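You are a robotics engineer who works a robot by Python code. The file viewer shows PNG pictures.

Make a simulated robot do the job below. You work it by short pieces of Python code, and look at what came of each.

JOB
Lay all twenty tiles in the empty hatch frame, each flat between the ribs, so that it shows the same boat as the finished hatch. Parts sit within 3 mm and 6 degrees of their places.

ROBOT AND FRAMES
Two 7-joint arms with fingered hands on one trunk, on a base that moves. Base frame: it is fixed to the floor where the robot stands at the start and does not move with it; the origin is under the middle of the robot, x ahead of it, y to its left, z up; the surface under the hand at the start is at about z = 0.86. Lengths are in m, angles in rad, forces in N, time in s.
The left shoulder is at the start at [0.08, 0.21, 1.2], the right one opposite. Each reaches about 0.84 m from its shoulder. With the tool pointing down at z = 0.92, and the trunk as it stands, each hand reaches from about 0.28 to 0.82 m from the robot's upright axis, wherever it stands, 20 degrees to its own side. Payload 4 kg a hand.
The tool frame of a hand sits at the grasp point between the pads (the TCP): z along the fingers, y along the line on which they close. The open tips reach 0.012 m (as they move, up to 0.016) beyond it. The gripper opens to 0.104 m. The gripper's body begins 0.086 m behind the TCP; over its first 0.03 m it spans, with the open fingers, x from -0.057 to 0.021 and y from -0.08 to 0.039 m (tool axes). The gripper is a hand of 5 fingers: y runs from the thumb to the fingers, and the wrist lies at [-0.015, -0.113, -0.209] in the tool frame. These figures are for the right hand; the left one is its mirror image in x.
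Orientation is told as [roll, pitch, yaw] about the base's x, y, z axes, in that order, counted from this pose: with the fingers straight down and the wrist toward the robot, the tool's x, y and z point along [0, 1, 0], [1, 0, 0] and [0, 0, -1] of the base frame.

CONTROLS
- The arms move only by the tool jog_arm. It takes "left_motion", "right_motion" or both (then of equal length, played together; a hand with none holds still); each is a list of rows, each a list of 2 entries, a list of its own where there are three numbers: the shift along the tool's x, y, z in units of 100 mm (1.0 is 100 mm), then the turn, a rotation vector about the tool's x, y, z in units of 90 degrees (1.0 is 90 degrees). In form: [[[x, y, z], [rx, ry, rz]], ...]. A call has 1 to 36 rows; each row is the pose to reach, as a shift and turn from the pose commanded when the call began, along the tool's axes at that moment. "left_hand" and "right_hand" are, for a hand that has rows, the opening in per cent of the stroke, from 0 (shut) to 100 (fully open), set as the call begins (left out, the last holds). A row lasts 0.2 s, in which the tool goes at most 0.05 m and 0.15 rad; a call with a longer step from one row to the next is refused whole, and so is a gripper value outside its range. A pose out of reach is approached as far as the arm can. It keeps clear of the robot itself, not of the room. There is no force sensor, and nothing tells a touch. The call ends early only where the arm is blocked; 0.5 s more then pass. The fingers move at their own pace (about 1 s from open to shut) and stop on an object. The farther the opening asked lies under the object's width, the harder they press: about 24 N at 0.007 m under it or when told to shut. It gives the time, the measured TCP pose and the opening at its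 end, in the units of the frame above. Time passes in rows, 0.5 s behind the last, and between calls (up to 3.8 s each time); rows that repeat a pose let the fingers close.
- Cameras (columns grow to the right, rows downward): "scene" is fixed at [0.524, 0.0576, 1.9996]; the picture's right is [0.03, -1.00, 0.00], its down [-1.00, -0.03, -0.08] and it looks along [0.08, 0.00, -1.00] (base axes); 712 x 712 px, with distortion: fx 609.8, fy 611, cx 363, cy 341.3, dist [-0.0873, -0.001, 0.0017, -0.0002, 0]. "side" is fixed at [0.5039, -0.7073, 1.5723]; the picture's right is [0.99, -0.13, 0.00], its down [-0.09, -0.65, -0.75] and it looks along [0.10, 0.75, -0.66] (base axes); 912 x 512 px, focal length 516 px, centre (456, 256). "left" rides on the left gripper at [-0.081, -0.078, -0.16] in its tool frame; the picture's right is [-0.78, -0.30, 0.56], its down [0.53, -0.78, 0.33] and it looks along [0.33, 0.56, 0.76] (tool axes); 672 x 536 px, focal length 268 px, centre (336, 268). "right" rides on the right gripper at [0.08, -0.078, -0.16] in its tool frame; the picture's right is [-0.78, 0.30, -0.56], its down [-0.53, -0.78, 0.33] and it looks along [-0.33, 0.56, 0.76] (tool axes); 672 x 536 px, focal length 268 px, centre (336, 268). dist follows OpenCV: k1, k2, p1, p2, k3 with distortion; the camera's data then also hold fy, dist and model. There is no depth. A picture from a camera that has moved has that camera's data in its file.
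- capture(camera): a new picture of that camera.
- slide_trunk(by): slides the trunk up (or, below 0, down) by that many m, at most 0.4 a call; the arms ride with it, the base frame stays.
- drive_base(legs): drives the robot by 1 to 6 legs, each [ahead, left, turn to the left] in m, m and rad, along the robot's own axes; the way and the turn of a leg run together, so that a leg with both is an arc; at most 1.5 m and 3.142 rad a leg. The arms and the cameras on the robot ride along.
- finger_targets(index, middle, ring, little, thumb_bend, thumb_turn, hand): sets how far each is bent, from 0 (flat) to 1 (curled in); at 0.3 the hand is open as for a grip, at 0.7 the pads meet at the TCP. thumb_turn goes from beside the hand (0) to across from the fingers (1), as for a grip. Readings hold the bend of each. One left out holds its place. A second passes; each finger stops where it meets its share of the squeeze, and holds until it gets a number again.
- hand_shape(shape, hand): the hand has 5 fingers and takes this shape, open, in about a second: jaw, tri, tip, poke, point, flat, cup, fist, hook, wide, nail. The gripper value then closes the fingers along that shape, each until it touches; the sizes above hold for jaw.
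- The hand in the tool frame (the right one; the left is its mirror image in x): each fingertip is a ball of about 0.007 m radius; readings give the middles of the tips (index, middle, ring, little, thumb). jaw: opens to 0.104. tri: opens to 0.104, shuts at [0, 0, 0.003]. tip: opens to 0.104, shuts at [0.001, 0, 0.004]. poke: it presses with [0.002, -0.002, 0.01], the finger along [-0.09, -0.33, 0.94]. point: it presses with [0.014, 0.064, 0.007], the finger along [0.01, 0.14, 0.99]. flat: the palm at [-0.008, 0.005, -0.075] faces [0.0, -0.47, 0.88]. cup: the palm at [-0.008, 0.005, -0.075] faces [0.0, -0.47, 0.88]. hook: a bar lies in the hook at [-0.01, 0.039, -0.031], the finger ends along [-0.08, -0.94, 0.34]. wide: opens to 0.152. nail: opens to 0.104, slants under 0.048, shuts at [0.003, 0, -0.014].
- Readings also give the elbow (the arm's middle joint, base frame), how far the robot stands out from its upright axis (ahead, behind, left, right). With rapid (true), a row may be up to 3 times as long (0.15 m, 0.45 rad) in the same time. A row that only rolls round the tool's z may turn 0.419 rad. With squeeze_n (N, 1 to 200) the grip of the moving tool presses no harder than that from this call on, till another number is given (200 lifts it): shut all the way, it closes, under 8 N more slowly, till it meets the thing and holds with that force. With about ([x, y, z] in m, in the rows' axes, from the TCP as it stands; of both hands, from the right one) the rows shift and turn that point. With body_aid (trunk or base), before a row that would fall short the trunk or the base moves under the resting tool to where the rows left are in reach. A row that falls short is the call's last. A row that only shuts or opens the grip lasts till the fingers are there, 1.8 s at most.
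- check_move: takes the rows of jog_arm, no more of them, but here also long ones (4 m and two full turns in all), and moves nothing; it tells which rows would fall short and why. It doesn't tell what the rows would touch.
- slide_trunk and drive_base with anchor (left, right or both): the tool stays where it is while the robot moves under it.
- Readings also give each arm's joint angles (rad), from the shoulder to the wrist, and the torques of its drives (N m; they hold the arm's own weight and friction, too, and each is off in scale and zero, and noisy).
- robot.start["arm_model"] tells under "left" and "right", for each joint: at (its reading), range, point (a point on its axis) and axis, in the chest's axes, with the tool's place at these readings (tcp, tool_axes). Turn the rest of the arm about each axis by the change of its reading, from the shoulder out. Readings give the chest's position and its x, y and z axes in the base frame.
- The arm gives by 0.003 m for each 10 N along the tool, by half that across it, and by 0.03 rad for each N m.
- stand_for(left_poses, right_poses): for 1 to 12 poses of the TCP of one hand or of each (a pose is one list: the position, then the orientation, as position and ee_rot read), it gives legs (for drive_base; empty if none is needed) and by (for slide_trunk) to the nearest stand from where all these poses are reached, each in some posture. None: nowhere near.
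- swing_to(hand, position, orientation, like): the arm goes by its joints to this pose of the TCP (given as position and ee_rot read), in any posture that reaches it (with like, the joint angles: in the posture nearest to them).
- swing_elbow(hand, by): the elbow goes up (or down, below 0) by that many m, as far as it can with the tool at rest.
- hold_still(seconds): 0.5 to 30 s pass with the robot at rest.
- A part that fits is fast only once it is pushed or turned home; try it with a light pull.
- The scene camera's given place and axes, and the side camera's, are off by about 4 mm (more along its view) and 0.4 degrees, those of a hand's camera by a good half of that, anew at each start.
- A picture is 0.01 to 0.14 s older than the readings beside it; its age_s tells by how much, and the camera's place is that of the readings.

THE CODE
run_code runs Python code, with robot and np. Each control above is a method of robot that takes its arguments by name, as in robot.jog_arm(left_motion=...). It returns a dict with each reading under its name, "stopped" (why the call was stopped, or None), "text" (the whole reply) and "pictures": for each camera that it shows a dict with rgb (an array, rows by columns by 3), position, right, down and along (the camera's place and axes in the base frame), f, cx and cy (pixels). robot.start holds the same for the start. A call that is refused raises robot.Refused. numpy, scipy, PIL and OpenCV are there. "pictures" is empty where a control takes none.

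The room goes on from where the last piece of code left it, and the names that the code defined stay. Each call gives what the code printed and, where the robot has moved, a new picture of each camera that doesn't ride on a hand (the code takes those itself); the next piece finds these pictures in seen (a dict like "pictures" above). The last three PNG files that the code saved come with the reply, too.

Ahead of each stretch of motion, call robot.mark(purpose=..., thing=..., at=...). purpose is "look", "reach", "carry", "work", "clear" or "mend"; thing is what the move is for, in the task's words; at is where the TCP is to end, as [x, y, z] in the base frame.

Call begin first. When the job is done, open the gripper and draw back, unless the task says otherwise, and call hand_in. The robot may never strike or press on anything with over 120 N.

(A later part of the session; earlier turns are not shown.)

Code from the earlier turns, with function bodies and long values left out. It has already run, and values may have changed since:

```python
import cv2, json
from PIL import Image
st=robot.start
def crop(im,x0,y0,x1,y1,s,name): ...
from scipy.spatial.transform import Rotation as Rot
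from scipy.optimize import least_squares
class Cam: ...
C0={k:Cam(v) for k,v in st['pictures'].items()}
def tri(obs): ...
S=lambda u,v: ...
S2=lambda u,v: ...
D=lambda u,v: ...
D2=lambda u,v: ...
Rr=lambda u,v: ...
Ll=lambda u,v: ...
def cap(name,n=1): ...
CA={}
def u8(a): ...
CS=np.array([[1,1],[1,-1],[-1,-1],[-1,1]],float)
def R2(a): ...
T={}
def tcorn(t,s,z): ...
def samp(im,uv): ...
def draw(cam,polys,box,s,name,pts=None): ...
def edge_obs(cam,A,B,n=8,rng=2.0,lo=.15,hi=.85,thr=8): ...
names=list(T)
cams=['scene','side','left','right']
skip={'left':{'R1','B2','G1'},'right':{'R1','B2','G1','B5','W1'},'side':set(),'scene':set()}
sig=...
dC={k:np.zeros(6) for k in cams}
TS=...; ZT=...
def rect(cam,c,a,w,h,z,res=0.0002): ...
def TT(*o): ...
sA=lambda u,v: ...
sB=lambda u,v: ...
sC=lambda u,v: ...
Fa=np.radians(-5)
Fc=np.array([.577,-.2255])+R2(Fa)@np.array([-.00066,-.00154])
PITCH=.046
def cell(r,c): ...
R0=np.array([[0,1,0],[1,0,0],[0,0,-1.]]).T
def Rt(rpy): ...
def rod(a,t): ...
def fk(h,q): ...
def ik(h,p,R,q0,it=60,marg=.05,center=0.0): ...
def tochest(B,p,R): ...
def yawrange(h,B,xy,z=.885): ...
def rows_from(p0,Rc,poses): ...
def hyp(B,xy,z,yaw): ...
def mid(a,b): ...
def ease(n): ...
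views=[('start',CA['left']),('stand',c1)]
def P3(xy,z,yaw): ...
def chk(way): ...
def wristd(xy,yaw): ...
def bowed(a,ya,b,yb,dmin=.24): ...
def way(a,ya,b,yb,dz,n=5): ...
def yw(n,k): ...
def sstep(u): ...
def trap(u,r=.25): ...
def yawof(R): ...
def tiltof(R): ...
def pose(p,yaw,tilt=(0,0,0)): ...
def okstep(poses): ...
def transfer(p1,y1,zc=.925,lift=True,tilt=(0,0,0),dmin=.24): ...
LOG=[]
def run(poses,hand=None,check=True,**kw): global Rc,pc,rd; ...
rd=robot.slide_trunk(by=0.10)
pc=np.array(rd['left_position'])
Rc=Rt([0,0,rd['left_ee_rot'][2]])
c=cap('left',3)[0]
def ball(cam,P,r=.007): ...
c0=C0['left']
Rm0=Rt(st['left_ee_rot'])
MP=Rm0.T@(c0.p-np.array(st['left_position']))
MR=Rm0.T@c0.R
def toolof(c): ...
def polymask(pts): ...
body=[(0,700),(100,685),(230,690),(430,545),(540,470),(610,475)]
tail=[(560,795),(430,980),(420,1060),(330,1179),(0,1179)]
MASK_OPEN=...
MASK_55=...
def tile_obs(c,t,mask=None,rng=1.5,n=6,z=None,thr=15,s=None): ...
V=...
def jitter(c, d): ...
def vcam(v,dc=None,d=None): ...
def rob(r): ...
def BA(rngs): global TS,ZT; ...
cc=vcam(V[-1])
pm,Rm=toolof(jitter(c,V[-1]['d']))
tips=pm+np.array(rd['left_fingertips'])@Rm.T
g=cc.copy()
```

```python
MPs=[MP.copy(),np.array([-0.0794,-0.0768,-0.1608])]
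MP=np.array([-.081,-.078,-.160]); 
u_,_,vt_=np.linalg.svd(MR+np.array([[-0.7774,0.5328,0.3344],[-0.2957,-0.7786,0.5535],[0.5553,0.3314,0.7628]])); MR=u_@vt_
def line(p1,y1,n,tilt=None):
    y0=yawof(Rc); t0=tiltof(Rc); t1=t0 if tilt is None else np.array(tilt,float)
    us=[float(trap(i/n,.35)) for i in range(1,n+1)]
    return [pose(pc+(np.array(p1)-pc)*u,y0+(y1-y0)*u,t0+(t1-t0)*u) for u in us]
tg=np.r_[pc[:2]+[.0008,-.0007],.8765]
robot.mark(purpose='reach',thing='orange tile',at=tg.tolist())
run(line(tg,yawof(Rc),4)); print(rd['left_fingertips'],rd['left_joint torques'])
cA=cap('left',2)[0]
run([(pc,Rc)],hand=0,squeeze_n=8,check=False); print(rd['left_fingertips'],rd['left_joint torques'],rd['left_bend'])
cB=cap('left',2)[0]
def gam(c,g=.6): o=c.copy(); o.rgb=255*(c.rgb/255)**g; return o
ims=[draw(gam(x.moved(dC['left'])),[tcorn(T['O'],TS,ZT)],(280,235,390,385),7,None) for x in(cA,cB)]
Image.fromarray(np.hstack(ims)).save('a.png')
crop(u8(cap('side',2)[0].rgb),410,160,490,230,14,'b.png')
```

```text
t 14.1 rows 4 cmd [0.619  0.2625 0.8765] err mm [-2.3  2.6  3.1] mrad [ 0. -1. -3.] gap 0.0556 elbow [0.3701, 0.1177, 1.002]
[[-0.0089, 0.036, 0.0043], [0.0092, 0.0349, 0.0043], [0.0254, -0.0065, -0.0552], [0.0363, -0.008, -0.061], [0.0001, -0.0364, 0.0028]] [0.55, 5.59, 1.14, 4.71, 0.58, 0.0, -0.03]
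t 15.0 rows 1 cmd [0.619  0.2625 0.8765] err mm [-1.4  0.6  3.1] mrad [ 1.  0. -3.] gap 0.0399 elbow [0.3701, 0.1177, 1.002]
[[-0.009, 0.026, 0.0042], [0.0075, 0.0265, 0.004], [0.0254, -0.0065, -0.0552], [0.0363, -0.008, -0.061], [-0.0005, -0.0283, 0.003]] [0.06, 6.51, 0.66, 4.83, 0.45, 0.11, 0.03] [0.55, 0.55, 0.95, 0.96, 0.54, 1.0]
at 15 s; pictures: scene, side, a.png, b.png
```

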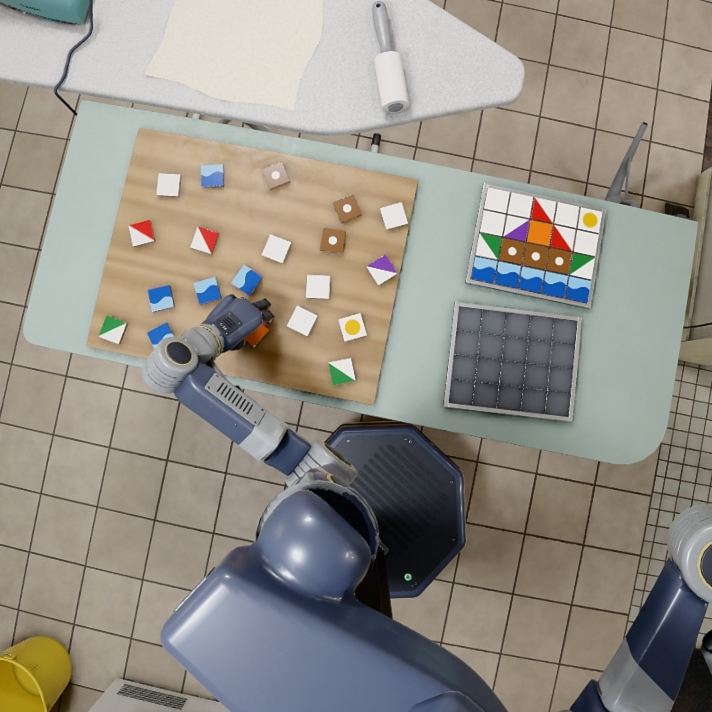

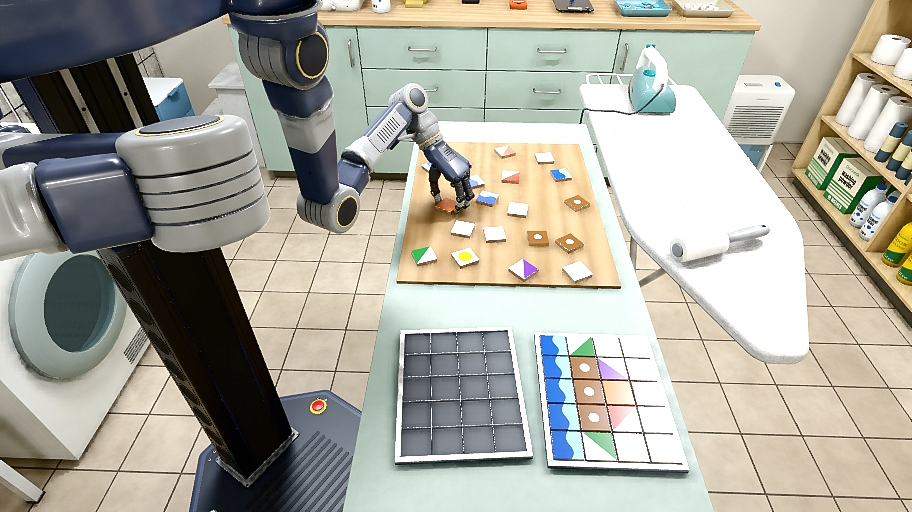

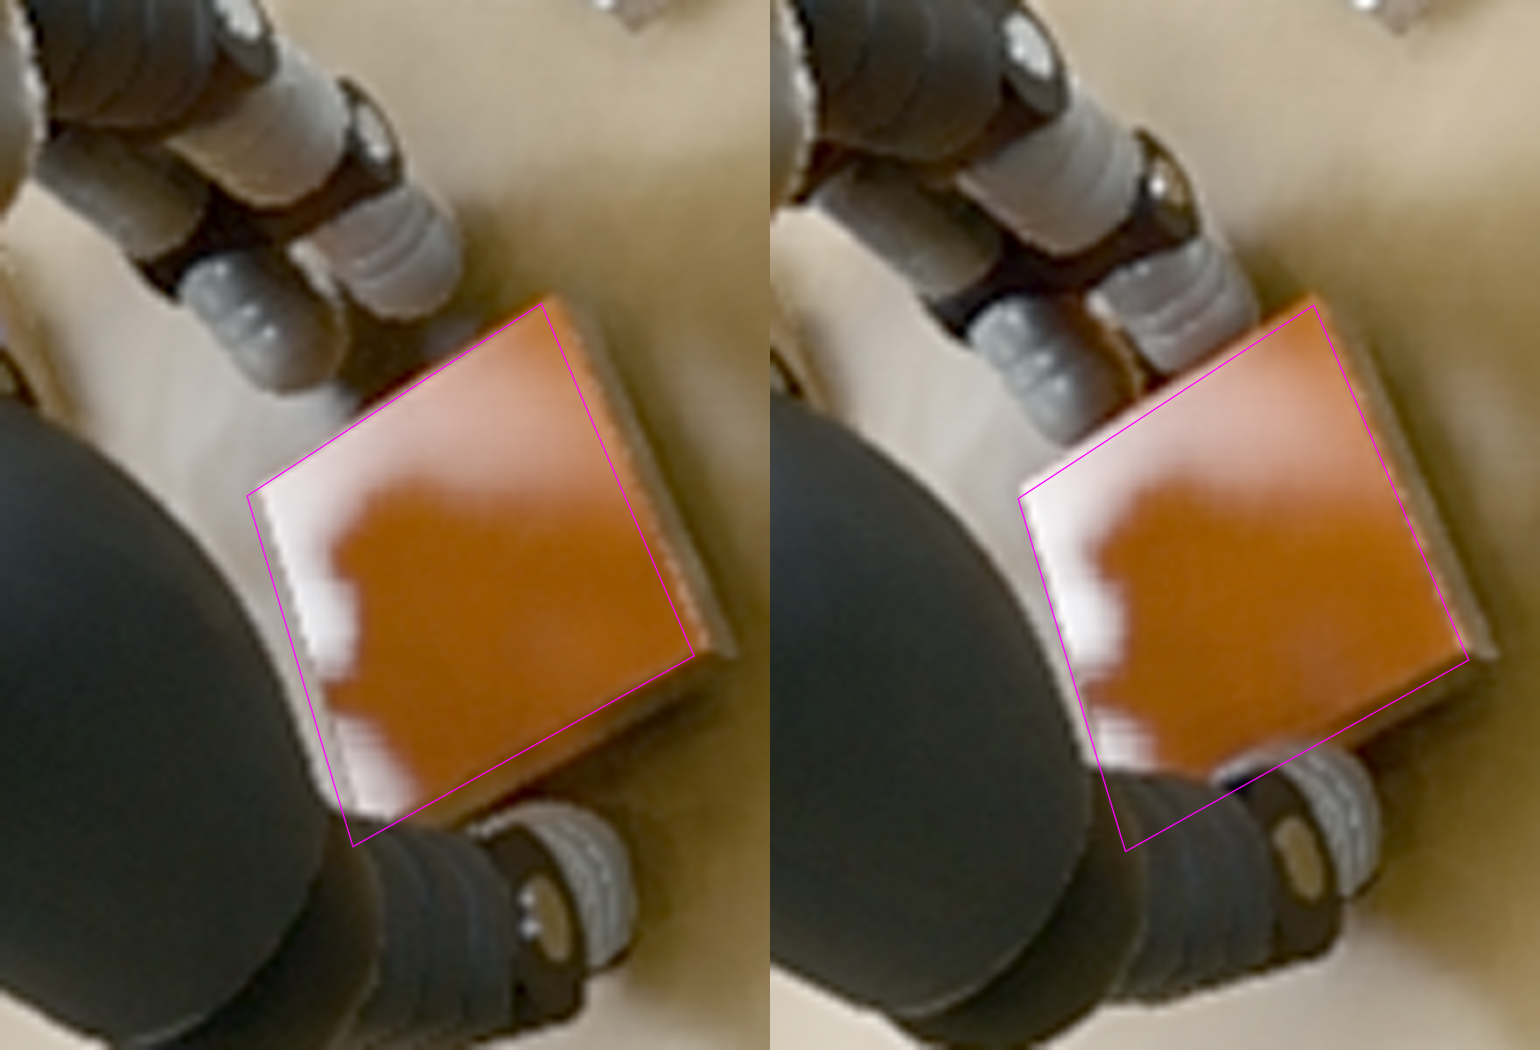

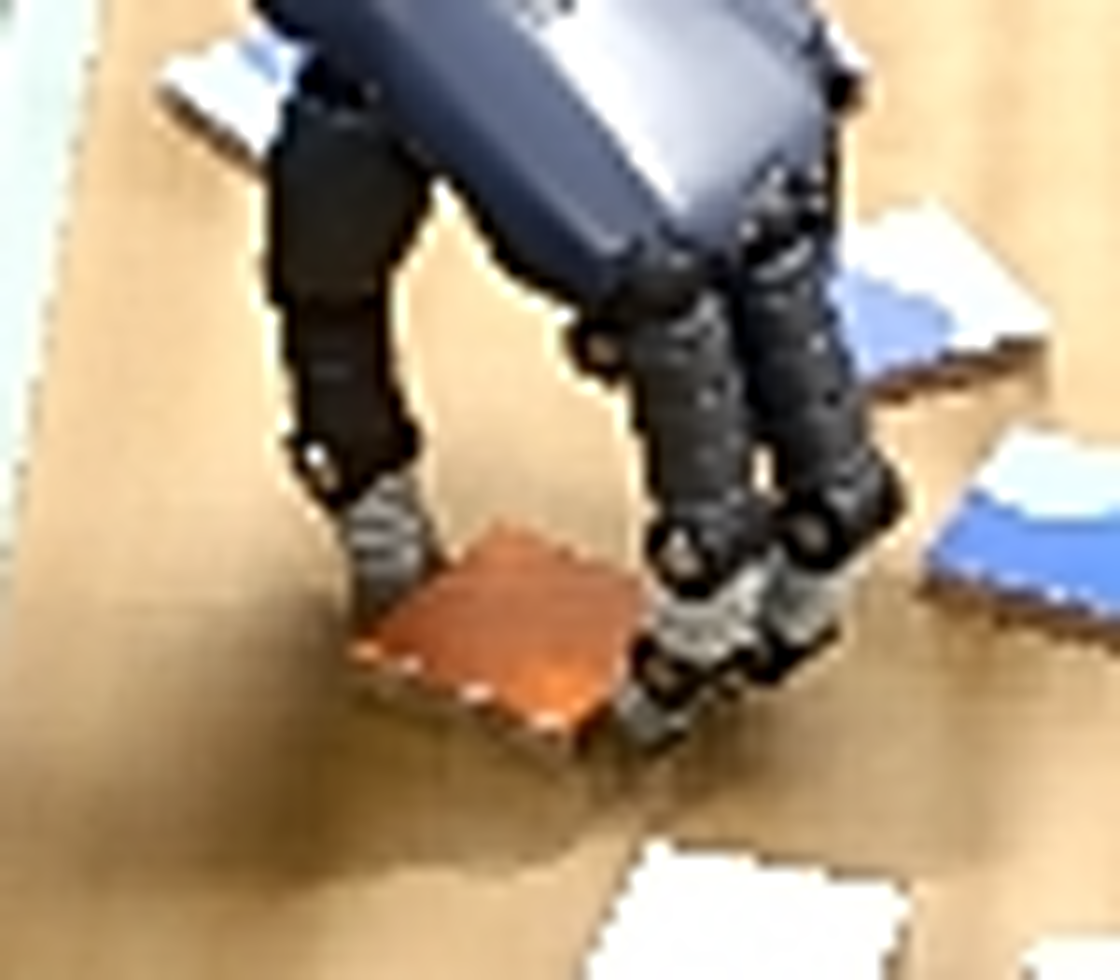

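```python
MASK_G=polymask(body+[(705,500),(768,600),(772,622),(750,640),(715,660),(690,650),(660,610),(620,625),(690,690),(725,752),(780,748),(815,760),(815,800),(795,822),(690,865)]+tail)
def tilepts(t,l,s,z):
    return np.c_[t[:2]+(l*s/2)@R2(t[2]).T,np.full(len(l),z)]
def loc_board(c,excl,mask,rngs=(3.5,2,1.2)):
    d=np.zeros(6)
    for rng in rngs:
        cc=jitter(c,d).moved(dC['left']); P=[];U=[]
        for n in names:
            if n in excl: continue
            o=np.array(tile_obs(cc,T[n],mask,rng,n=8,thr=20))
            if len(o): P.append(tilepts(T[n],o[:,:2],TS,ZT)); U.append(o[:,2:])
        P=np.vstack(P);U=np.vstack(U)
        f=lambda d:np.r_[rob((((jitter(c,d).moved(dC['left']).proj(P)-U[:,:2])*U[:,2:]).sum(1)-.25)/.3),d/np.array([.001]*3+[.003]*3)]
        s=least_squares(f,d,x_scale=1e-3); d=s.x
    return jitter(c,d),len(P),np.std(s.fun)
for x,m in((c,MASK_55),(cA,MASK_55),(cB,MASK_G)):
    j,n,e=loc_board(x,{'O'},m); p,R=toolof(j); p_,R_=toolof(x); print(p,yawof(R),tiltof(R),n,e,'read',p_)
```

```text
[0.6183 0.2639 0.9084] -41.138886344934065 [0.0002 0.0008 0.    ] 318 0.6800854307271552 read [0.6177 0.2643 0.9092]
[0.6195 0.2654 0.8801] -41.14195427617549 [0.0001 0.0015 0.    ] 303 0.714607678155522 read [0.6187 0.264  0.8795]
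[0.6188 0.2647 0.8794] -41.142485786519615 [-0.0003  0.0006  0.    ] 302 0.7065632237927325 read [0.6196 0.2638 0.8789]
at 15 s; pictures: none, as the robot has not moved
```

```python
cC=cap('left',2)[0]
j,n,e=loc_board(cC,{'O'},MASK_G); p,R=toolof(j); print(p,yawof(R),tiltof(R),n,e,toolof(cC)[0])
for L in LOG: print(L[2]['left_joint angles'],L[2]['chest position'],L[2]['trunk travel left (down, up)'],L[2]['left_joint torques'])
def fit_tile(cc,t0,mask,z=None,rngs=(3,1.5,1.2),freez=False):
    x=np.r_[t0,ZT if z is None else z]
    for rng in rngs:
        o=np.array(tile_obs(cc,x[:3],mask,rng,n=14,z=x[3],thr=8))
        f=lambda y:np.r_[rob((((cc.proj(tilepts(y[:3],o[:,:2],TS,y[3]))-o[:,2:4])*o[:,4:]).sum(1)-.25)/.3),(y[3]-(ZT if z is None else z))/(.005 if freez else 1e-6)]
        s=least_squares(f,x,x_scale=1e-3); x=s.x
    return x,len(o),np.std(s.fun),o
for x,m in((c,MASK_55),(cA,MASK_55),(cB,MASK_G),(cC,MASK_G)):
    j=loc_board(x,{'O'},m)[0]; cc=j.moved(dC['left']); print(fit_tile(cc,T['O'],m)[:3],fit_tile(cc,T['O'],m,freez=True)[:3])
j=loc_board(cA,{'O'},MASK_55)[0]; cc=j.moved(dC['left']); p,R=toolof(j); tips=p+np.array(LOG[1][2]['left_fingertips'])@R.T; print(tips)
draw(gam(cc,.5),[ball(cc,tips[i]) for i in(0,1,4)]+[ball(cc,tips[i]*[1,1,-1]+[0,0,2*.865]) for i in(0,1,4)],(280,235,390,385),9,'a.png');
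```

```text
[0.6188 0.2647 0.8794] -41.1415738140956 [-0.0003  0.0005  0.    ] 299 0.6964054446836093 [0.6196 0.2638 0.8789]
[1.641, 0.18, 0.014, 1.726, 0.679, -1.885, -1.426] [0.1575, -0.0043, 1.3012] [-0.675, 0.165] [0.65, 7.43, 0.9, 4.37, 0.85, 0.17, 0.06]
[1.635, 0.15, 0.019, 1.655, 0.663, -1.805, -1.492] [0.1575, -0.0044, 1.3012] [-0.675, 0.165] [0.55, 5.59, 1.14, 4.71, 0.58, 0.0, -0.03]
[1.635, 0.148, 0.019, 1.656, 0.663, -1.805, -1.491] [0.1573, -0.0045, 1.3012] [-0.675, 0.165] [0.06, 6.51, 0.66, 4.83, 0.45, 0.11, 0.03]
(array([ 0.6178,  0.2637, -0.7022,  0.873 ]), 52, np.float64(0.5461748382624481)) (array([ 0.6187,  0.2637, -0.7053,  0.8715]), 52, np.float64(0.622060718704895))
(array([ 0.618 ,  0.2635, -0.7125,  0.873 ]), 47, np.float64(0.6582974509747577)) (array([ 0.6187,  0.2635, -0.7097,  0.8719]), 47, np.float64(0.7061048786713585))
(array([ 0.6181,  0.2632, -0.7137,  0.873 ]), 23, np.float64(0.5843460204742746)) (array([ 0.6186,  0.2633, -0.7097,  0.8721]), 22, np.float64(0.574142931435067))
(array([ 0.6181,  0.2632, -0.714 ,  0.873 ]), 23, np.float64(0.5879528106819591)) (array([ 0.6186,  0.2633, -0.7103,  0.8721]), 22, np.float64(0.5784993123803518))
[[0.6407 0.235  0.8758]
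 [0.6518 0.2494 0.8758]
 [0.6314 0.2888 0.9353]
 [0.6374 0.298  0.9411]
 [0.5921 0.2894 0.8774]]
at 15 s; pictures: a.png
```

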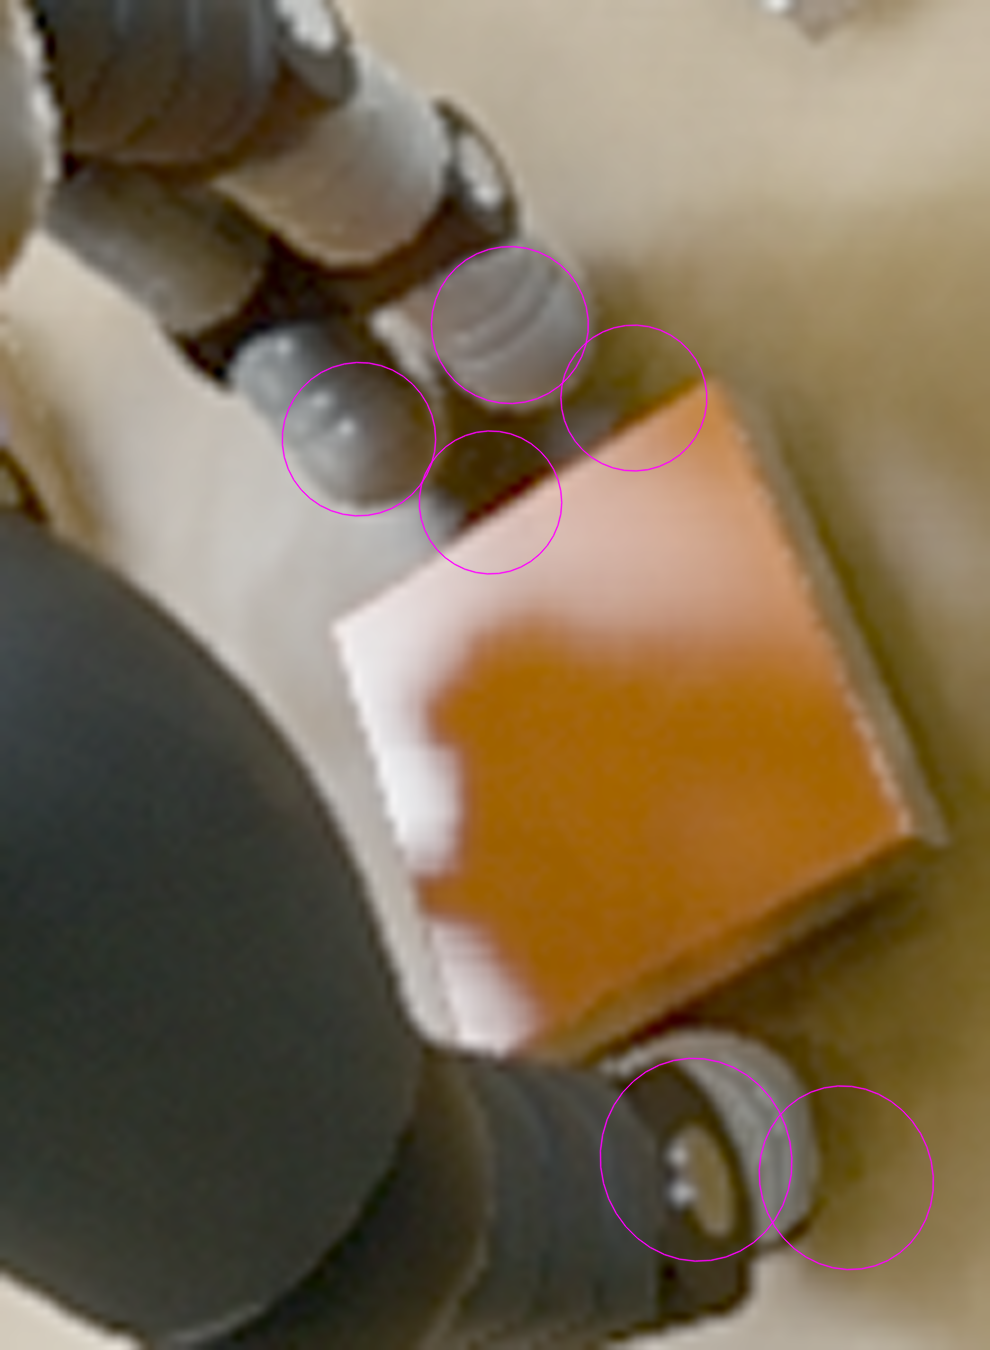

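```python
robot.mark(purpose='carry',thing='orange tile',at=[*cell(1,2).tolist(),0.885])
run(line(pc+[0,0,.028],yawof(Rc),4)); print(rd['left_fingertips'])
cD=cap('left',2)[0]
j,n,e=loc_board(cD,{'O'},MASK_G); p,R=toolof(j); print(p,yawof(R),tiltof(R),n,e,toolof(cD)[0])
ims=[draw(gam(x),[],(300,255,390,370),8,None) for x in(cC,cD)]
Image.fromarray(np.hstack(ims)).save('a.png')
crop(u8(cap('side',2)[0].rgb),410,150,490,220,14,'b.png')
```

```text
t 16.3 rows 4 cmd [0.619  0.2625 0.9045] err mm [-1.9  1.8  1.4] mrad [ 1.  0. -3.] gap 0.038 elbow [0.3739, 0.1286, 0.9995]
[[-0.009, 0.026, 0.0042], [0.009, 0.0255, 0.0035], [0.0248, -0.0072, -0.0645], [0.0352, -0.0077, -0.0688], [0.0001, -0.0274, 0.0026]]
[0.6189 0.2651 0.9061] -41.11872488769177 [0.0003 0.0005 0.    ] 312 0.701007315552954 [0.6178 0.2647 0.9075]
at 16 s; pictures: scene, side, a.png, b.png
```

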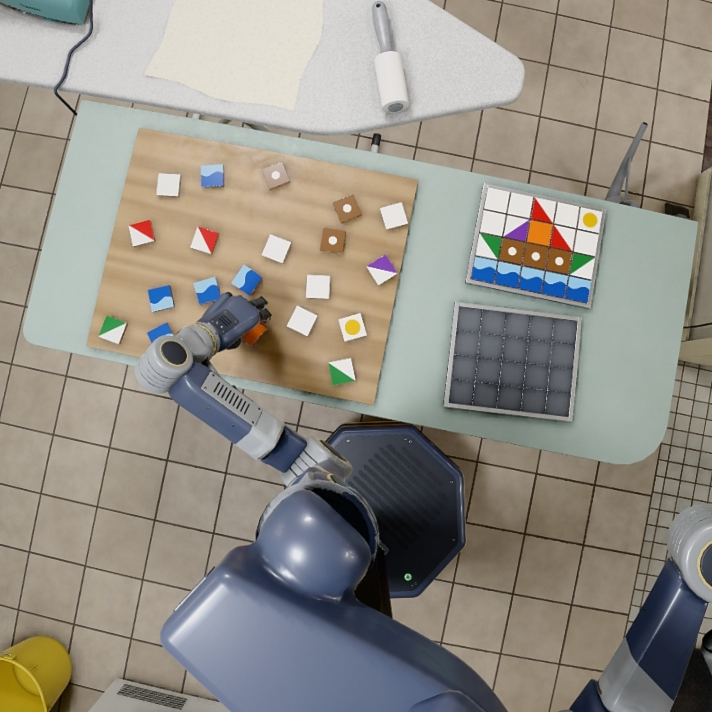

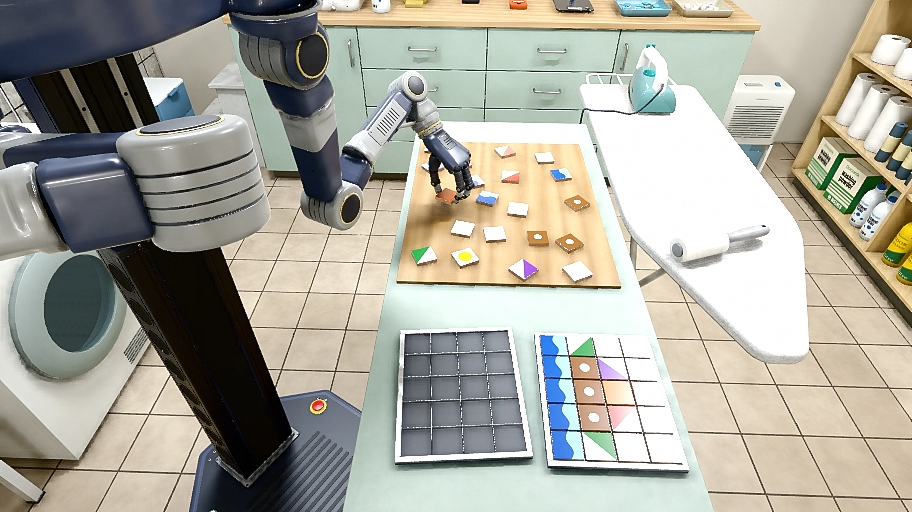

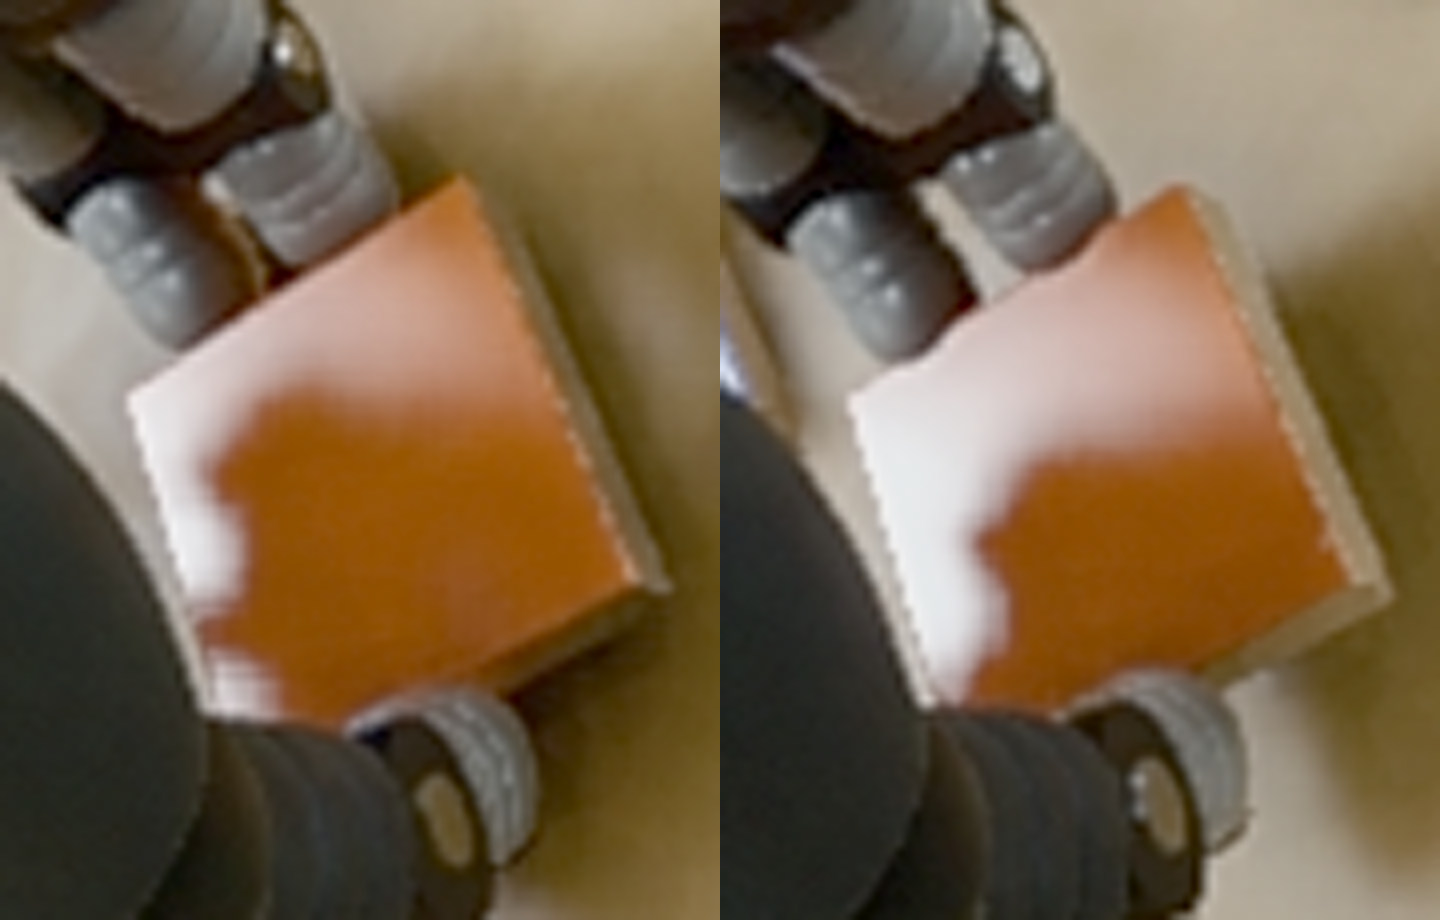

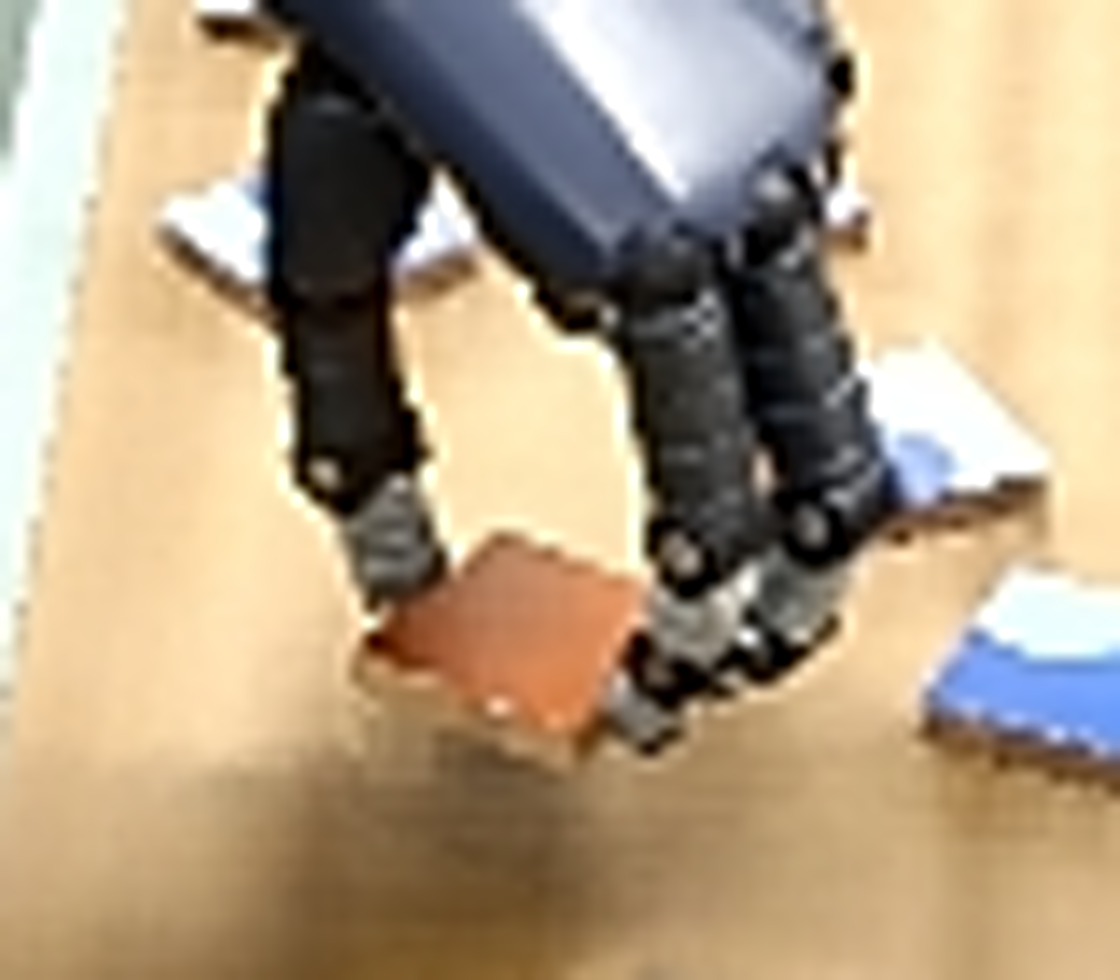

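```python
def toolcam(c):  # the camera in the tool frame
    o=c.copy(); o.p=MP.copy(); o.R=MR.copy(); return o.moved(dC['left'])
# held-tile pose h=[x,y,z,rx,ry,rz]: middle of the top face in the tool frame; tile axes = tool axes turned by rotvec
def hpts(h,L): return h[:3]+L@Rot.from_rotvec(h[3:]).as_matrix().T
def hsq(dz=0): return np.c_[CS*TS/2,np.full(4,dz)]
def held_obs(tc,h,mask,rng,thr=7):
    Q=hsq(); W=hpts(h,Q); o=[]
    for e in range(4):
        for tt,uv,nr,g in edge_obs(tc,W[e],W[(e+1)%4],28,rng,lo=.05,hi=.95,thr=thr):
            l=Q[e]+(Q[(e+1)%4]-Q[e])*tt; pt=hpts(h,l[None])[0]
            if l[1]>TS/2-1e-6 and (abs(pt[0]+.0085)<.0045 or abs(pt[0]-.0095)<.0045): continue
            if mask[int(uv[1]),int(uv[0])]: continue
            o.append([*l,*uv,*nr,e])
    return np.array(o)
MASK_H=polymask(body+[(620,625),(690,690),(722,750),(780,745),(812,757),(815,800),(795,822),(690,865)]+tail)
def fit_held(c,h0,sg,rngs=(3,1.5,1.2),start=None,sb=.1):
    tc=toolcam(c); x=np.r_[h0 if start is None else start,.15]
    for rng in rngs:
        o=held_obs(tc,x[:6],MASK_H,rng)
        cen=tc.proj(x[:3]); sgn=np.sign(((o[:,3:5]-cen)*o[:,5:7]).sum(1))
        f=lambda y:np.r_[rob((((tc.proj(hpts(y[:6],o[:,:3]))-o[:,3:5])*o[:,5:7]).sum(1)*sgn+y[6])/.25)*.6,(y[:6]-h0)/sg,(y[6]-.2)/sb]
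        s=least_squares(f,x,x_scale=1e-3); x=s.x
    return x[:6],x[6],o,np.std(s.fun[:len(o)])/.6*.25
def show_held(c,h,o=None,s=8):
    return draw(gam(toolcam(c)),[hpts(h,hsq()),hpts(h,hsq(.008))],(300,255,390,370),s,None,pts=None if o is None else o[:,3:5])
def onboard(c,excl,mask=None):
    j=loc_board(c,excl,MASK_G if mask is None else mask)[0]; p,R=toolof(j); n=R.T@np.array([0,0,-1.])
    h0=np.array([0,0,(p[2]-ZT),-n[1],n[0],0]); return h0,p,R
h0,p,R=onboard(cC,{'O'})
hA,b,o,e=fit_held(cC,h0,np.array([.005,.005,1e-5,1e-4,1e-4,.1]),sb=.3); print(hA*1000,b,e,len(o)); ims=[show_held(cC,hA,o)]
SG=np.array([.00015,.0007,.001,.03,.03,.03])
cE=cap('left',2)[0]
for x in(cC,cD,cE):
    h,b,o,e=fit_held(x,hA,SG); print(h*1000,b,e,len(o))
ims.append(show_held(cE,h,o)); Image.fromarray(np.hstack(ims)).save('a.png')
```

```text
[-1.643   0.3283  6.4288 -0.1934  0.6133 -5.6622] 0.1614701440440728 0.16352061049213845 61
[-1.6299  0.3386  6.4475  0.7806  0.8098 -5.7022] 0.17938337072417437 0.16352010703264894 61
[ -1.5074  -0.3329   5.3762  20.1128 -25.9682   2.8311] 0.126042623836123 0.24743975958510897 61
[ -1.5084  -0.3277   5.3826  20.1251 -25.8864   2.5437] 0.1268191312374642 0.2438402777668669 60
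at 16 s; pictures: a.png
```

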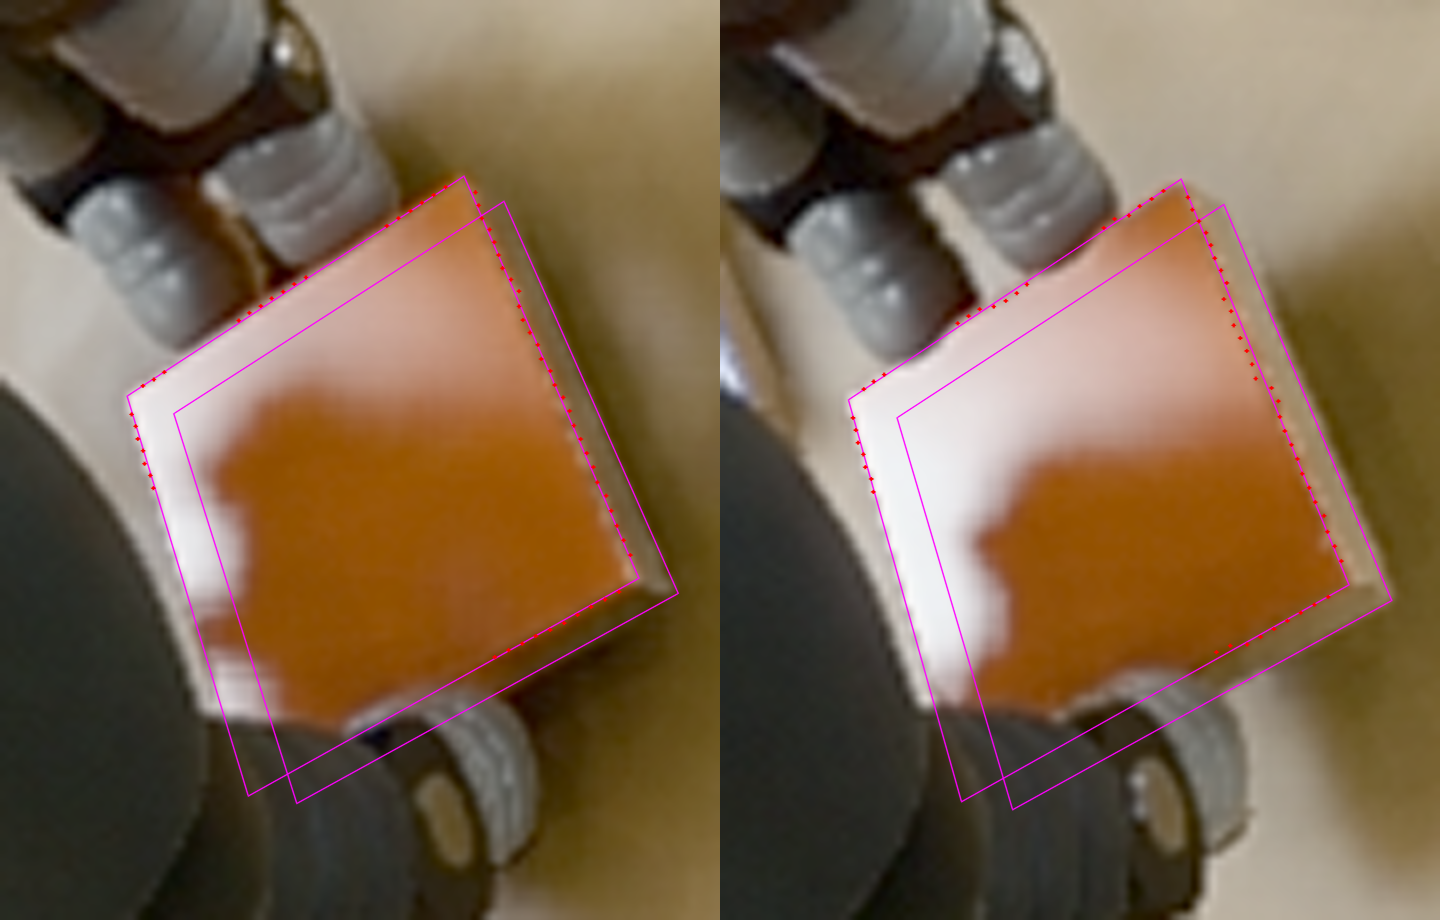

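```python
OFF=np.array([0,.0015,.002])   # true minus commanded
def xdir(y): a=np.radians(y); return np.array([-np.sin(a),np.cos(a)])
def ydir(y): a=np.radians(y); return np.array([np.cos(a),np.sin(a)])
tg=np.r_[cell(1,2)+xdir(-95)*.0016,.890]-OFF
robot.mark(purpose='carry',thing='orange tile',at=tg.tolist())
run(transfer(tg,-95,zc=.918)); print(rd['left_fingertips'],rd['left_joint angles'])
cH=cap('left',3)[0]
cc=cH.moved(dC['left'])
draw(gam(cc,.8),[tcorn(np.r_[cell(i,j),Fa],PITCH,.867) for i in range(4) for j in range(5)],(0,0,672,536),2.2,'a.png')
draw(gam(cc,.7),[],(270,210,450,400),7,'b.png');
```

```text
t 20.4 rows 15 cmd [ 0.6007 -0.2306  0.888 ] err mm [-4.   1.2  2.5] mrad [ 2.  4. -2.] gap 0.038 elbow [0.4323, 0.1004, 1.0114]
[[-0.0077, 0.026, 0.0039], [0.009, 0.0255, 0.0035], [0.0244, -0.0042, -0.0663], [0.0374, -0.0048, -0.0701], [0.0001, -0.0274, 0.0026]] [0.585, 0.321, -0.689, 1.564, 0.674, -1.356, -0.803]
at 20 s; pictures: scene, side, a.png, b.png
```

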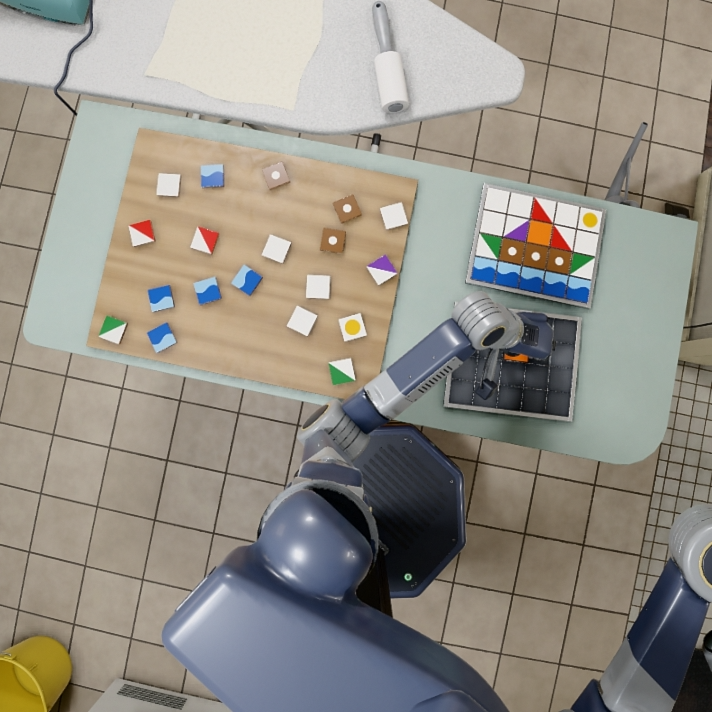

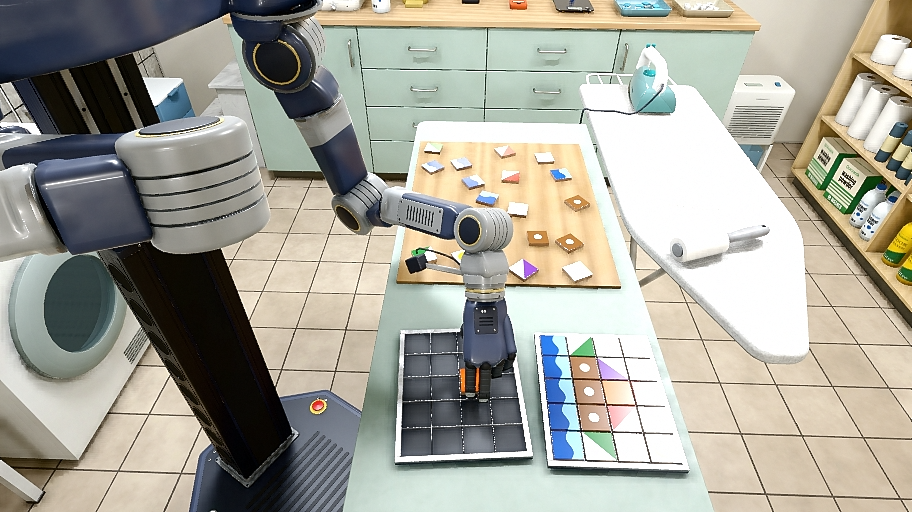

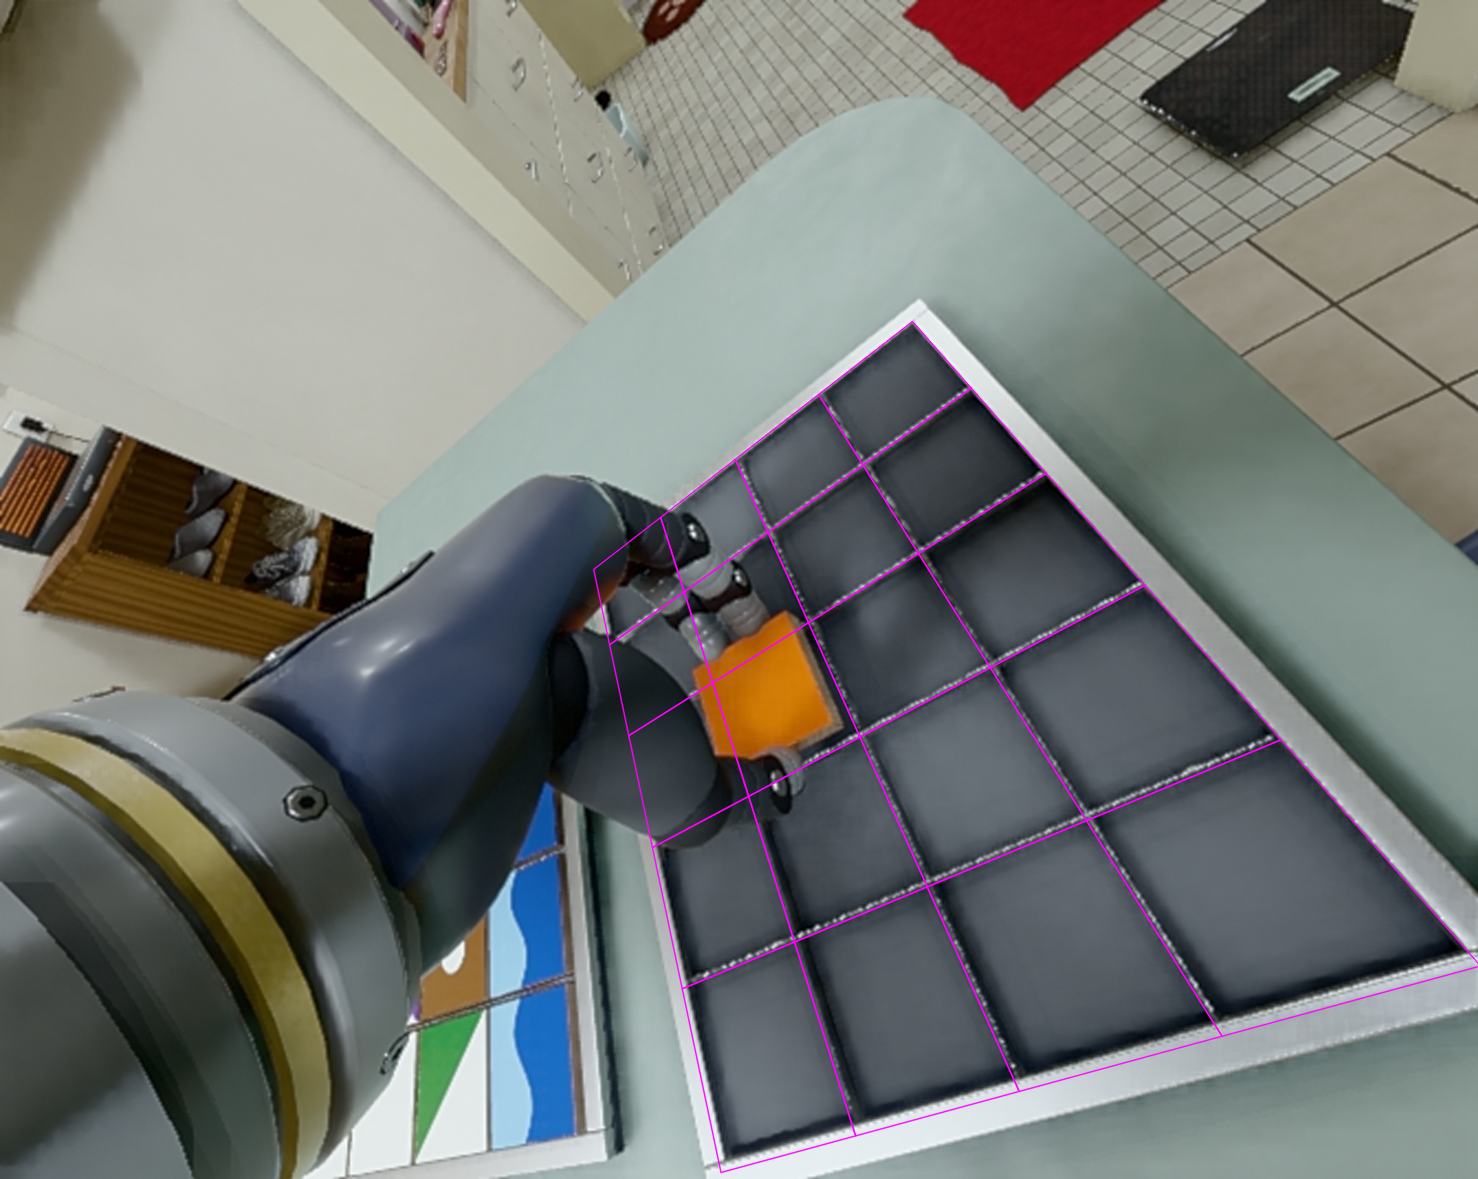

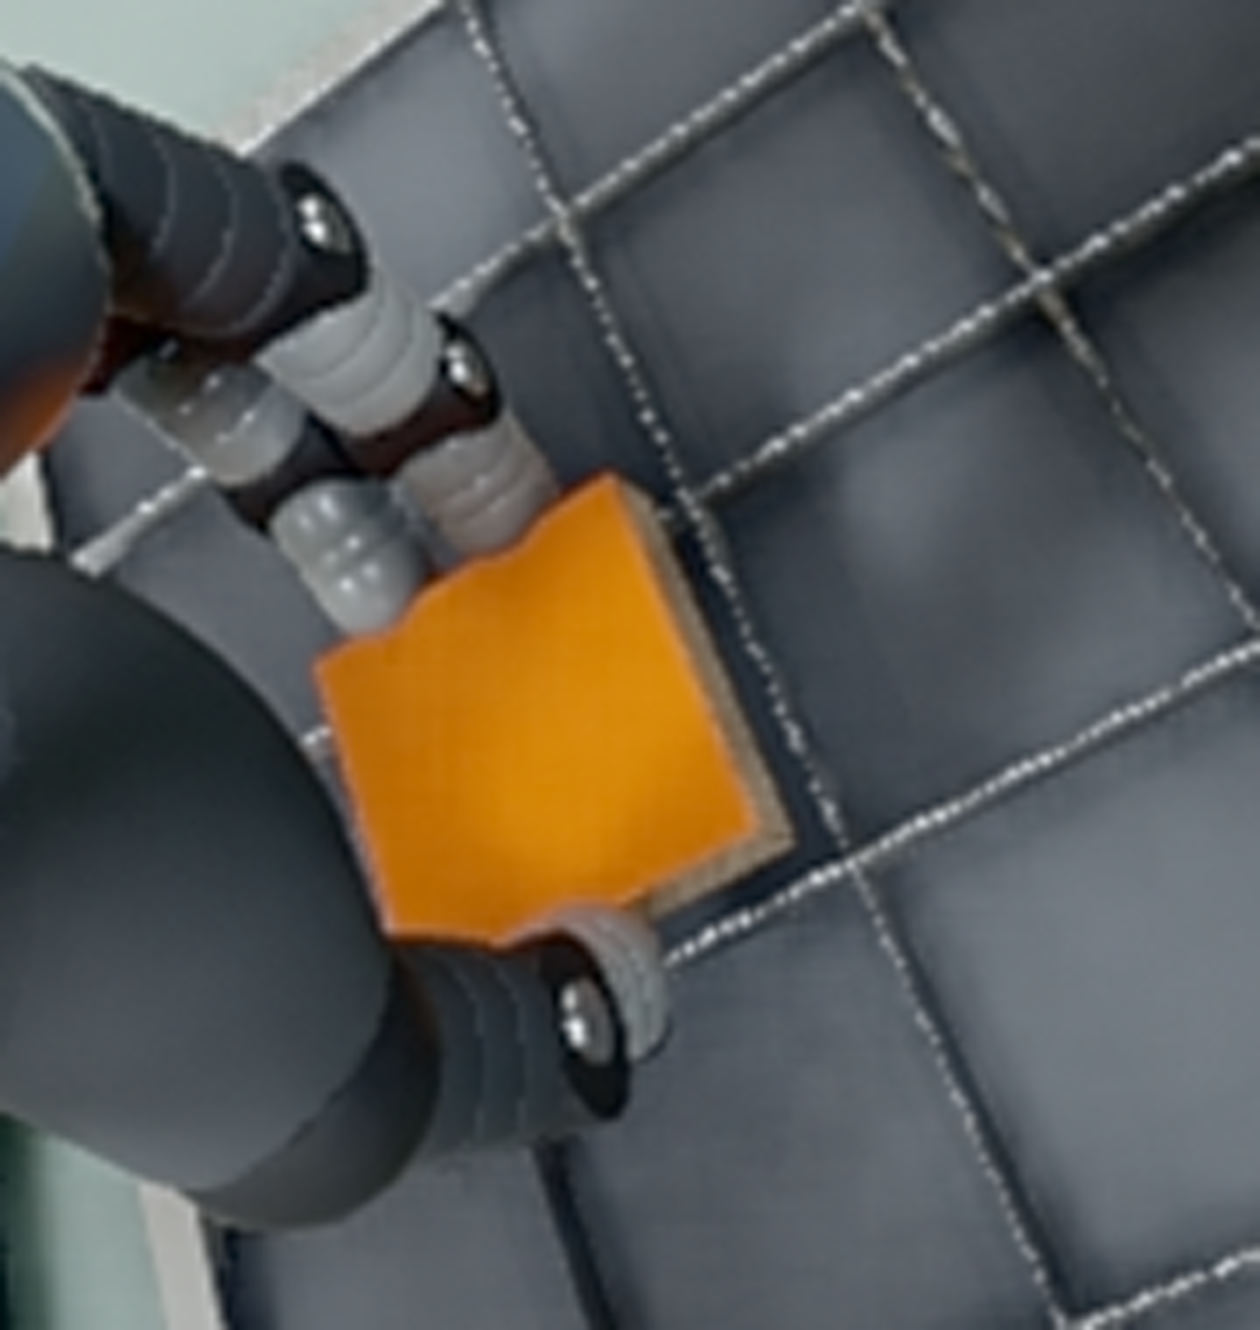

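```python
draw(gam(cc,.8),[],(520,320,672,500),8,'a.png')
Image.fromarray(rect(gam(cc,.8),Fc,Fa,.27,.22,.867)).save('b.png')
h,b,o,e=fit_held(cH,hA,SG); print(h*1000,b,e,len(o)); Image.fromarray(show_held(cH,h,o,10)).save('c.png')
```

```text
[ -1.7763   0.6877   7.5625 -21.2803  68.1313 -42.3253] 0.27973931123316903 0.1798245006128969 41
at 20 s; pictures: a.png, b.png, c.png
```

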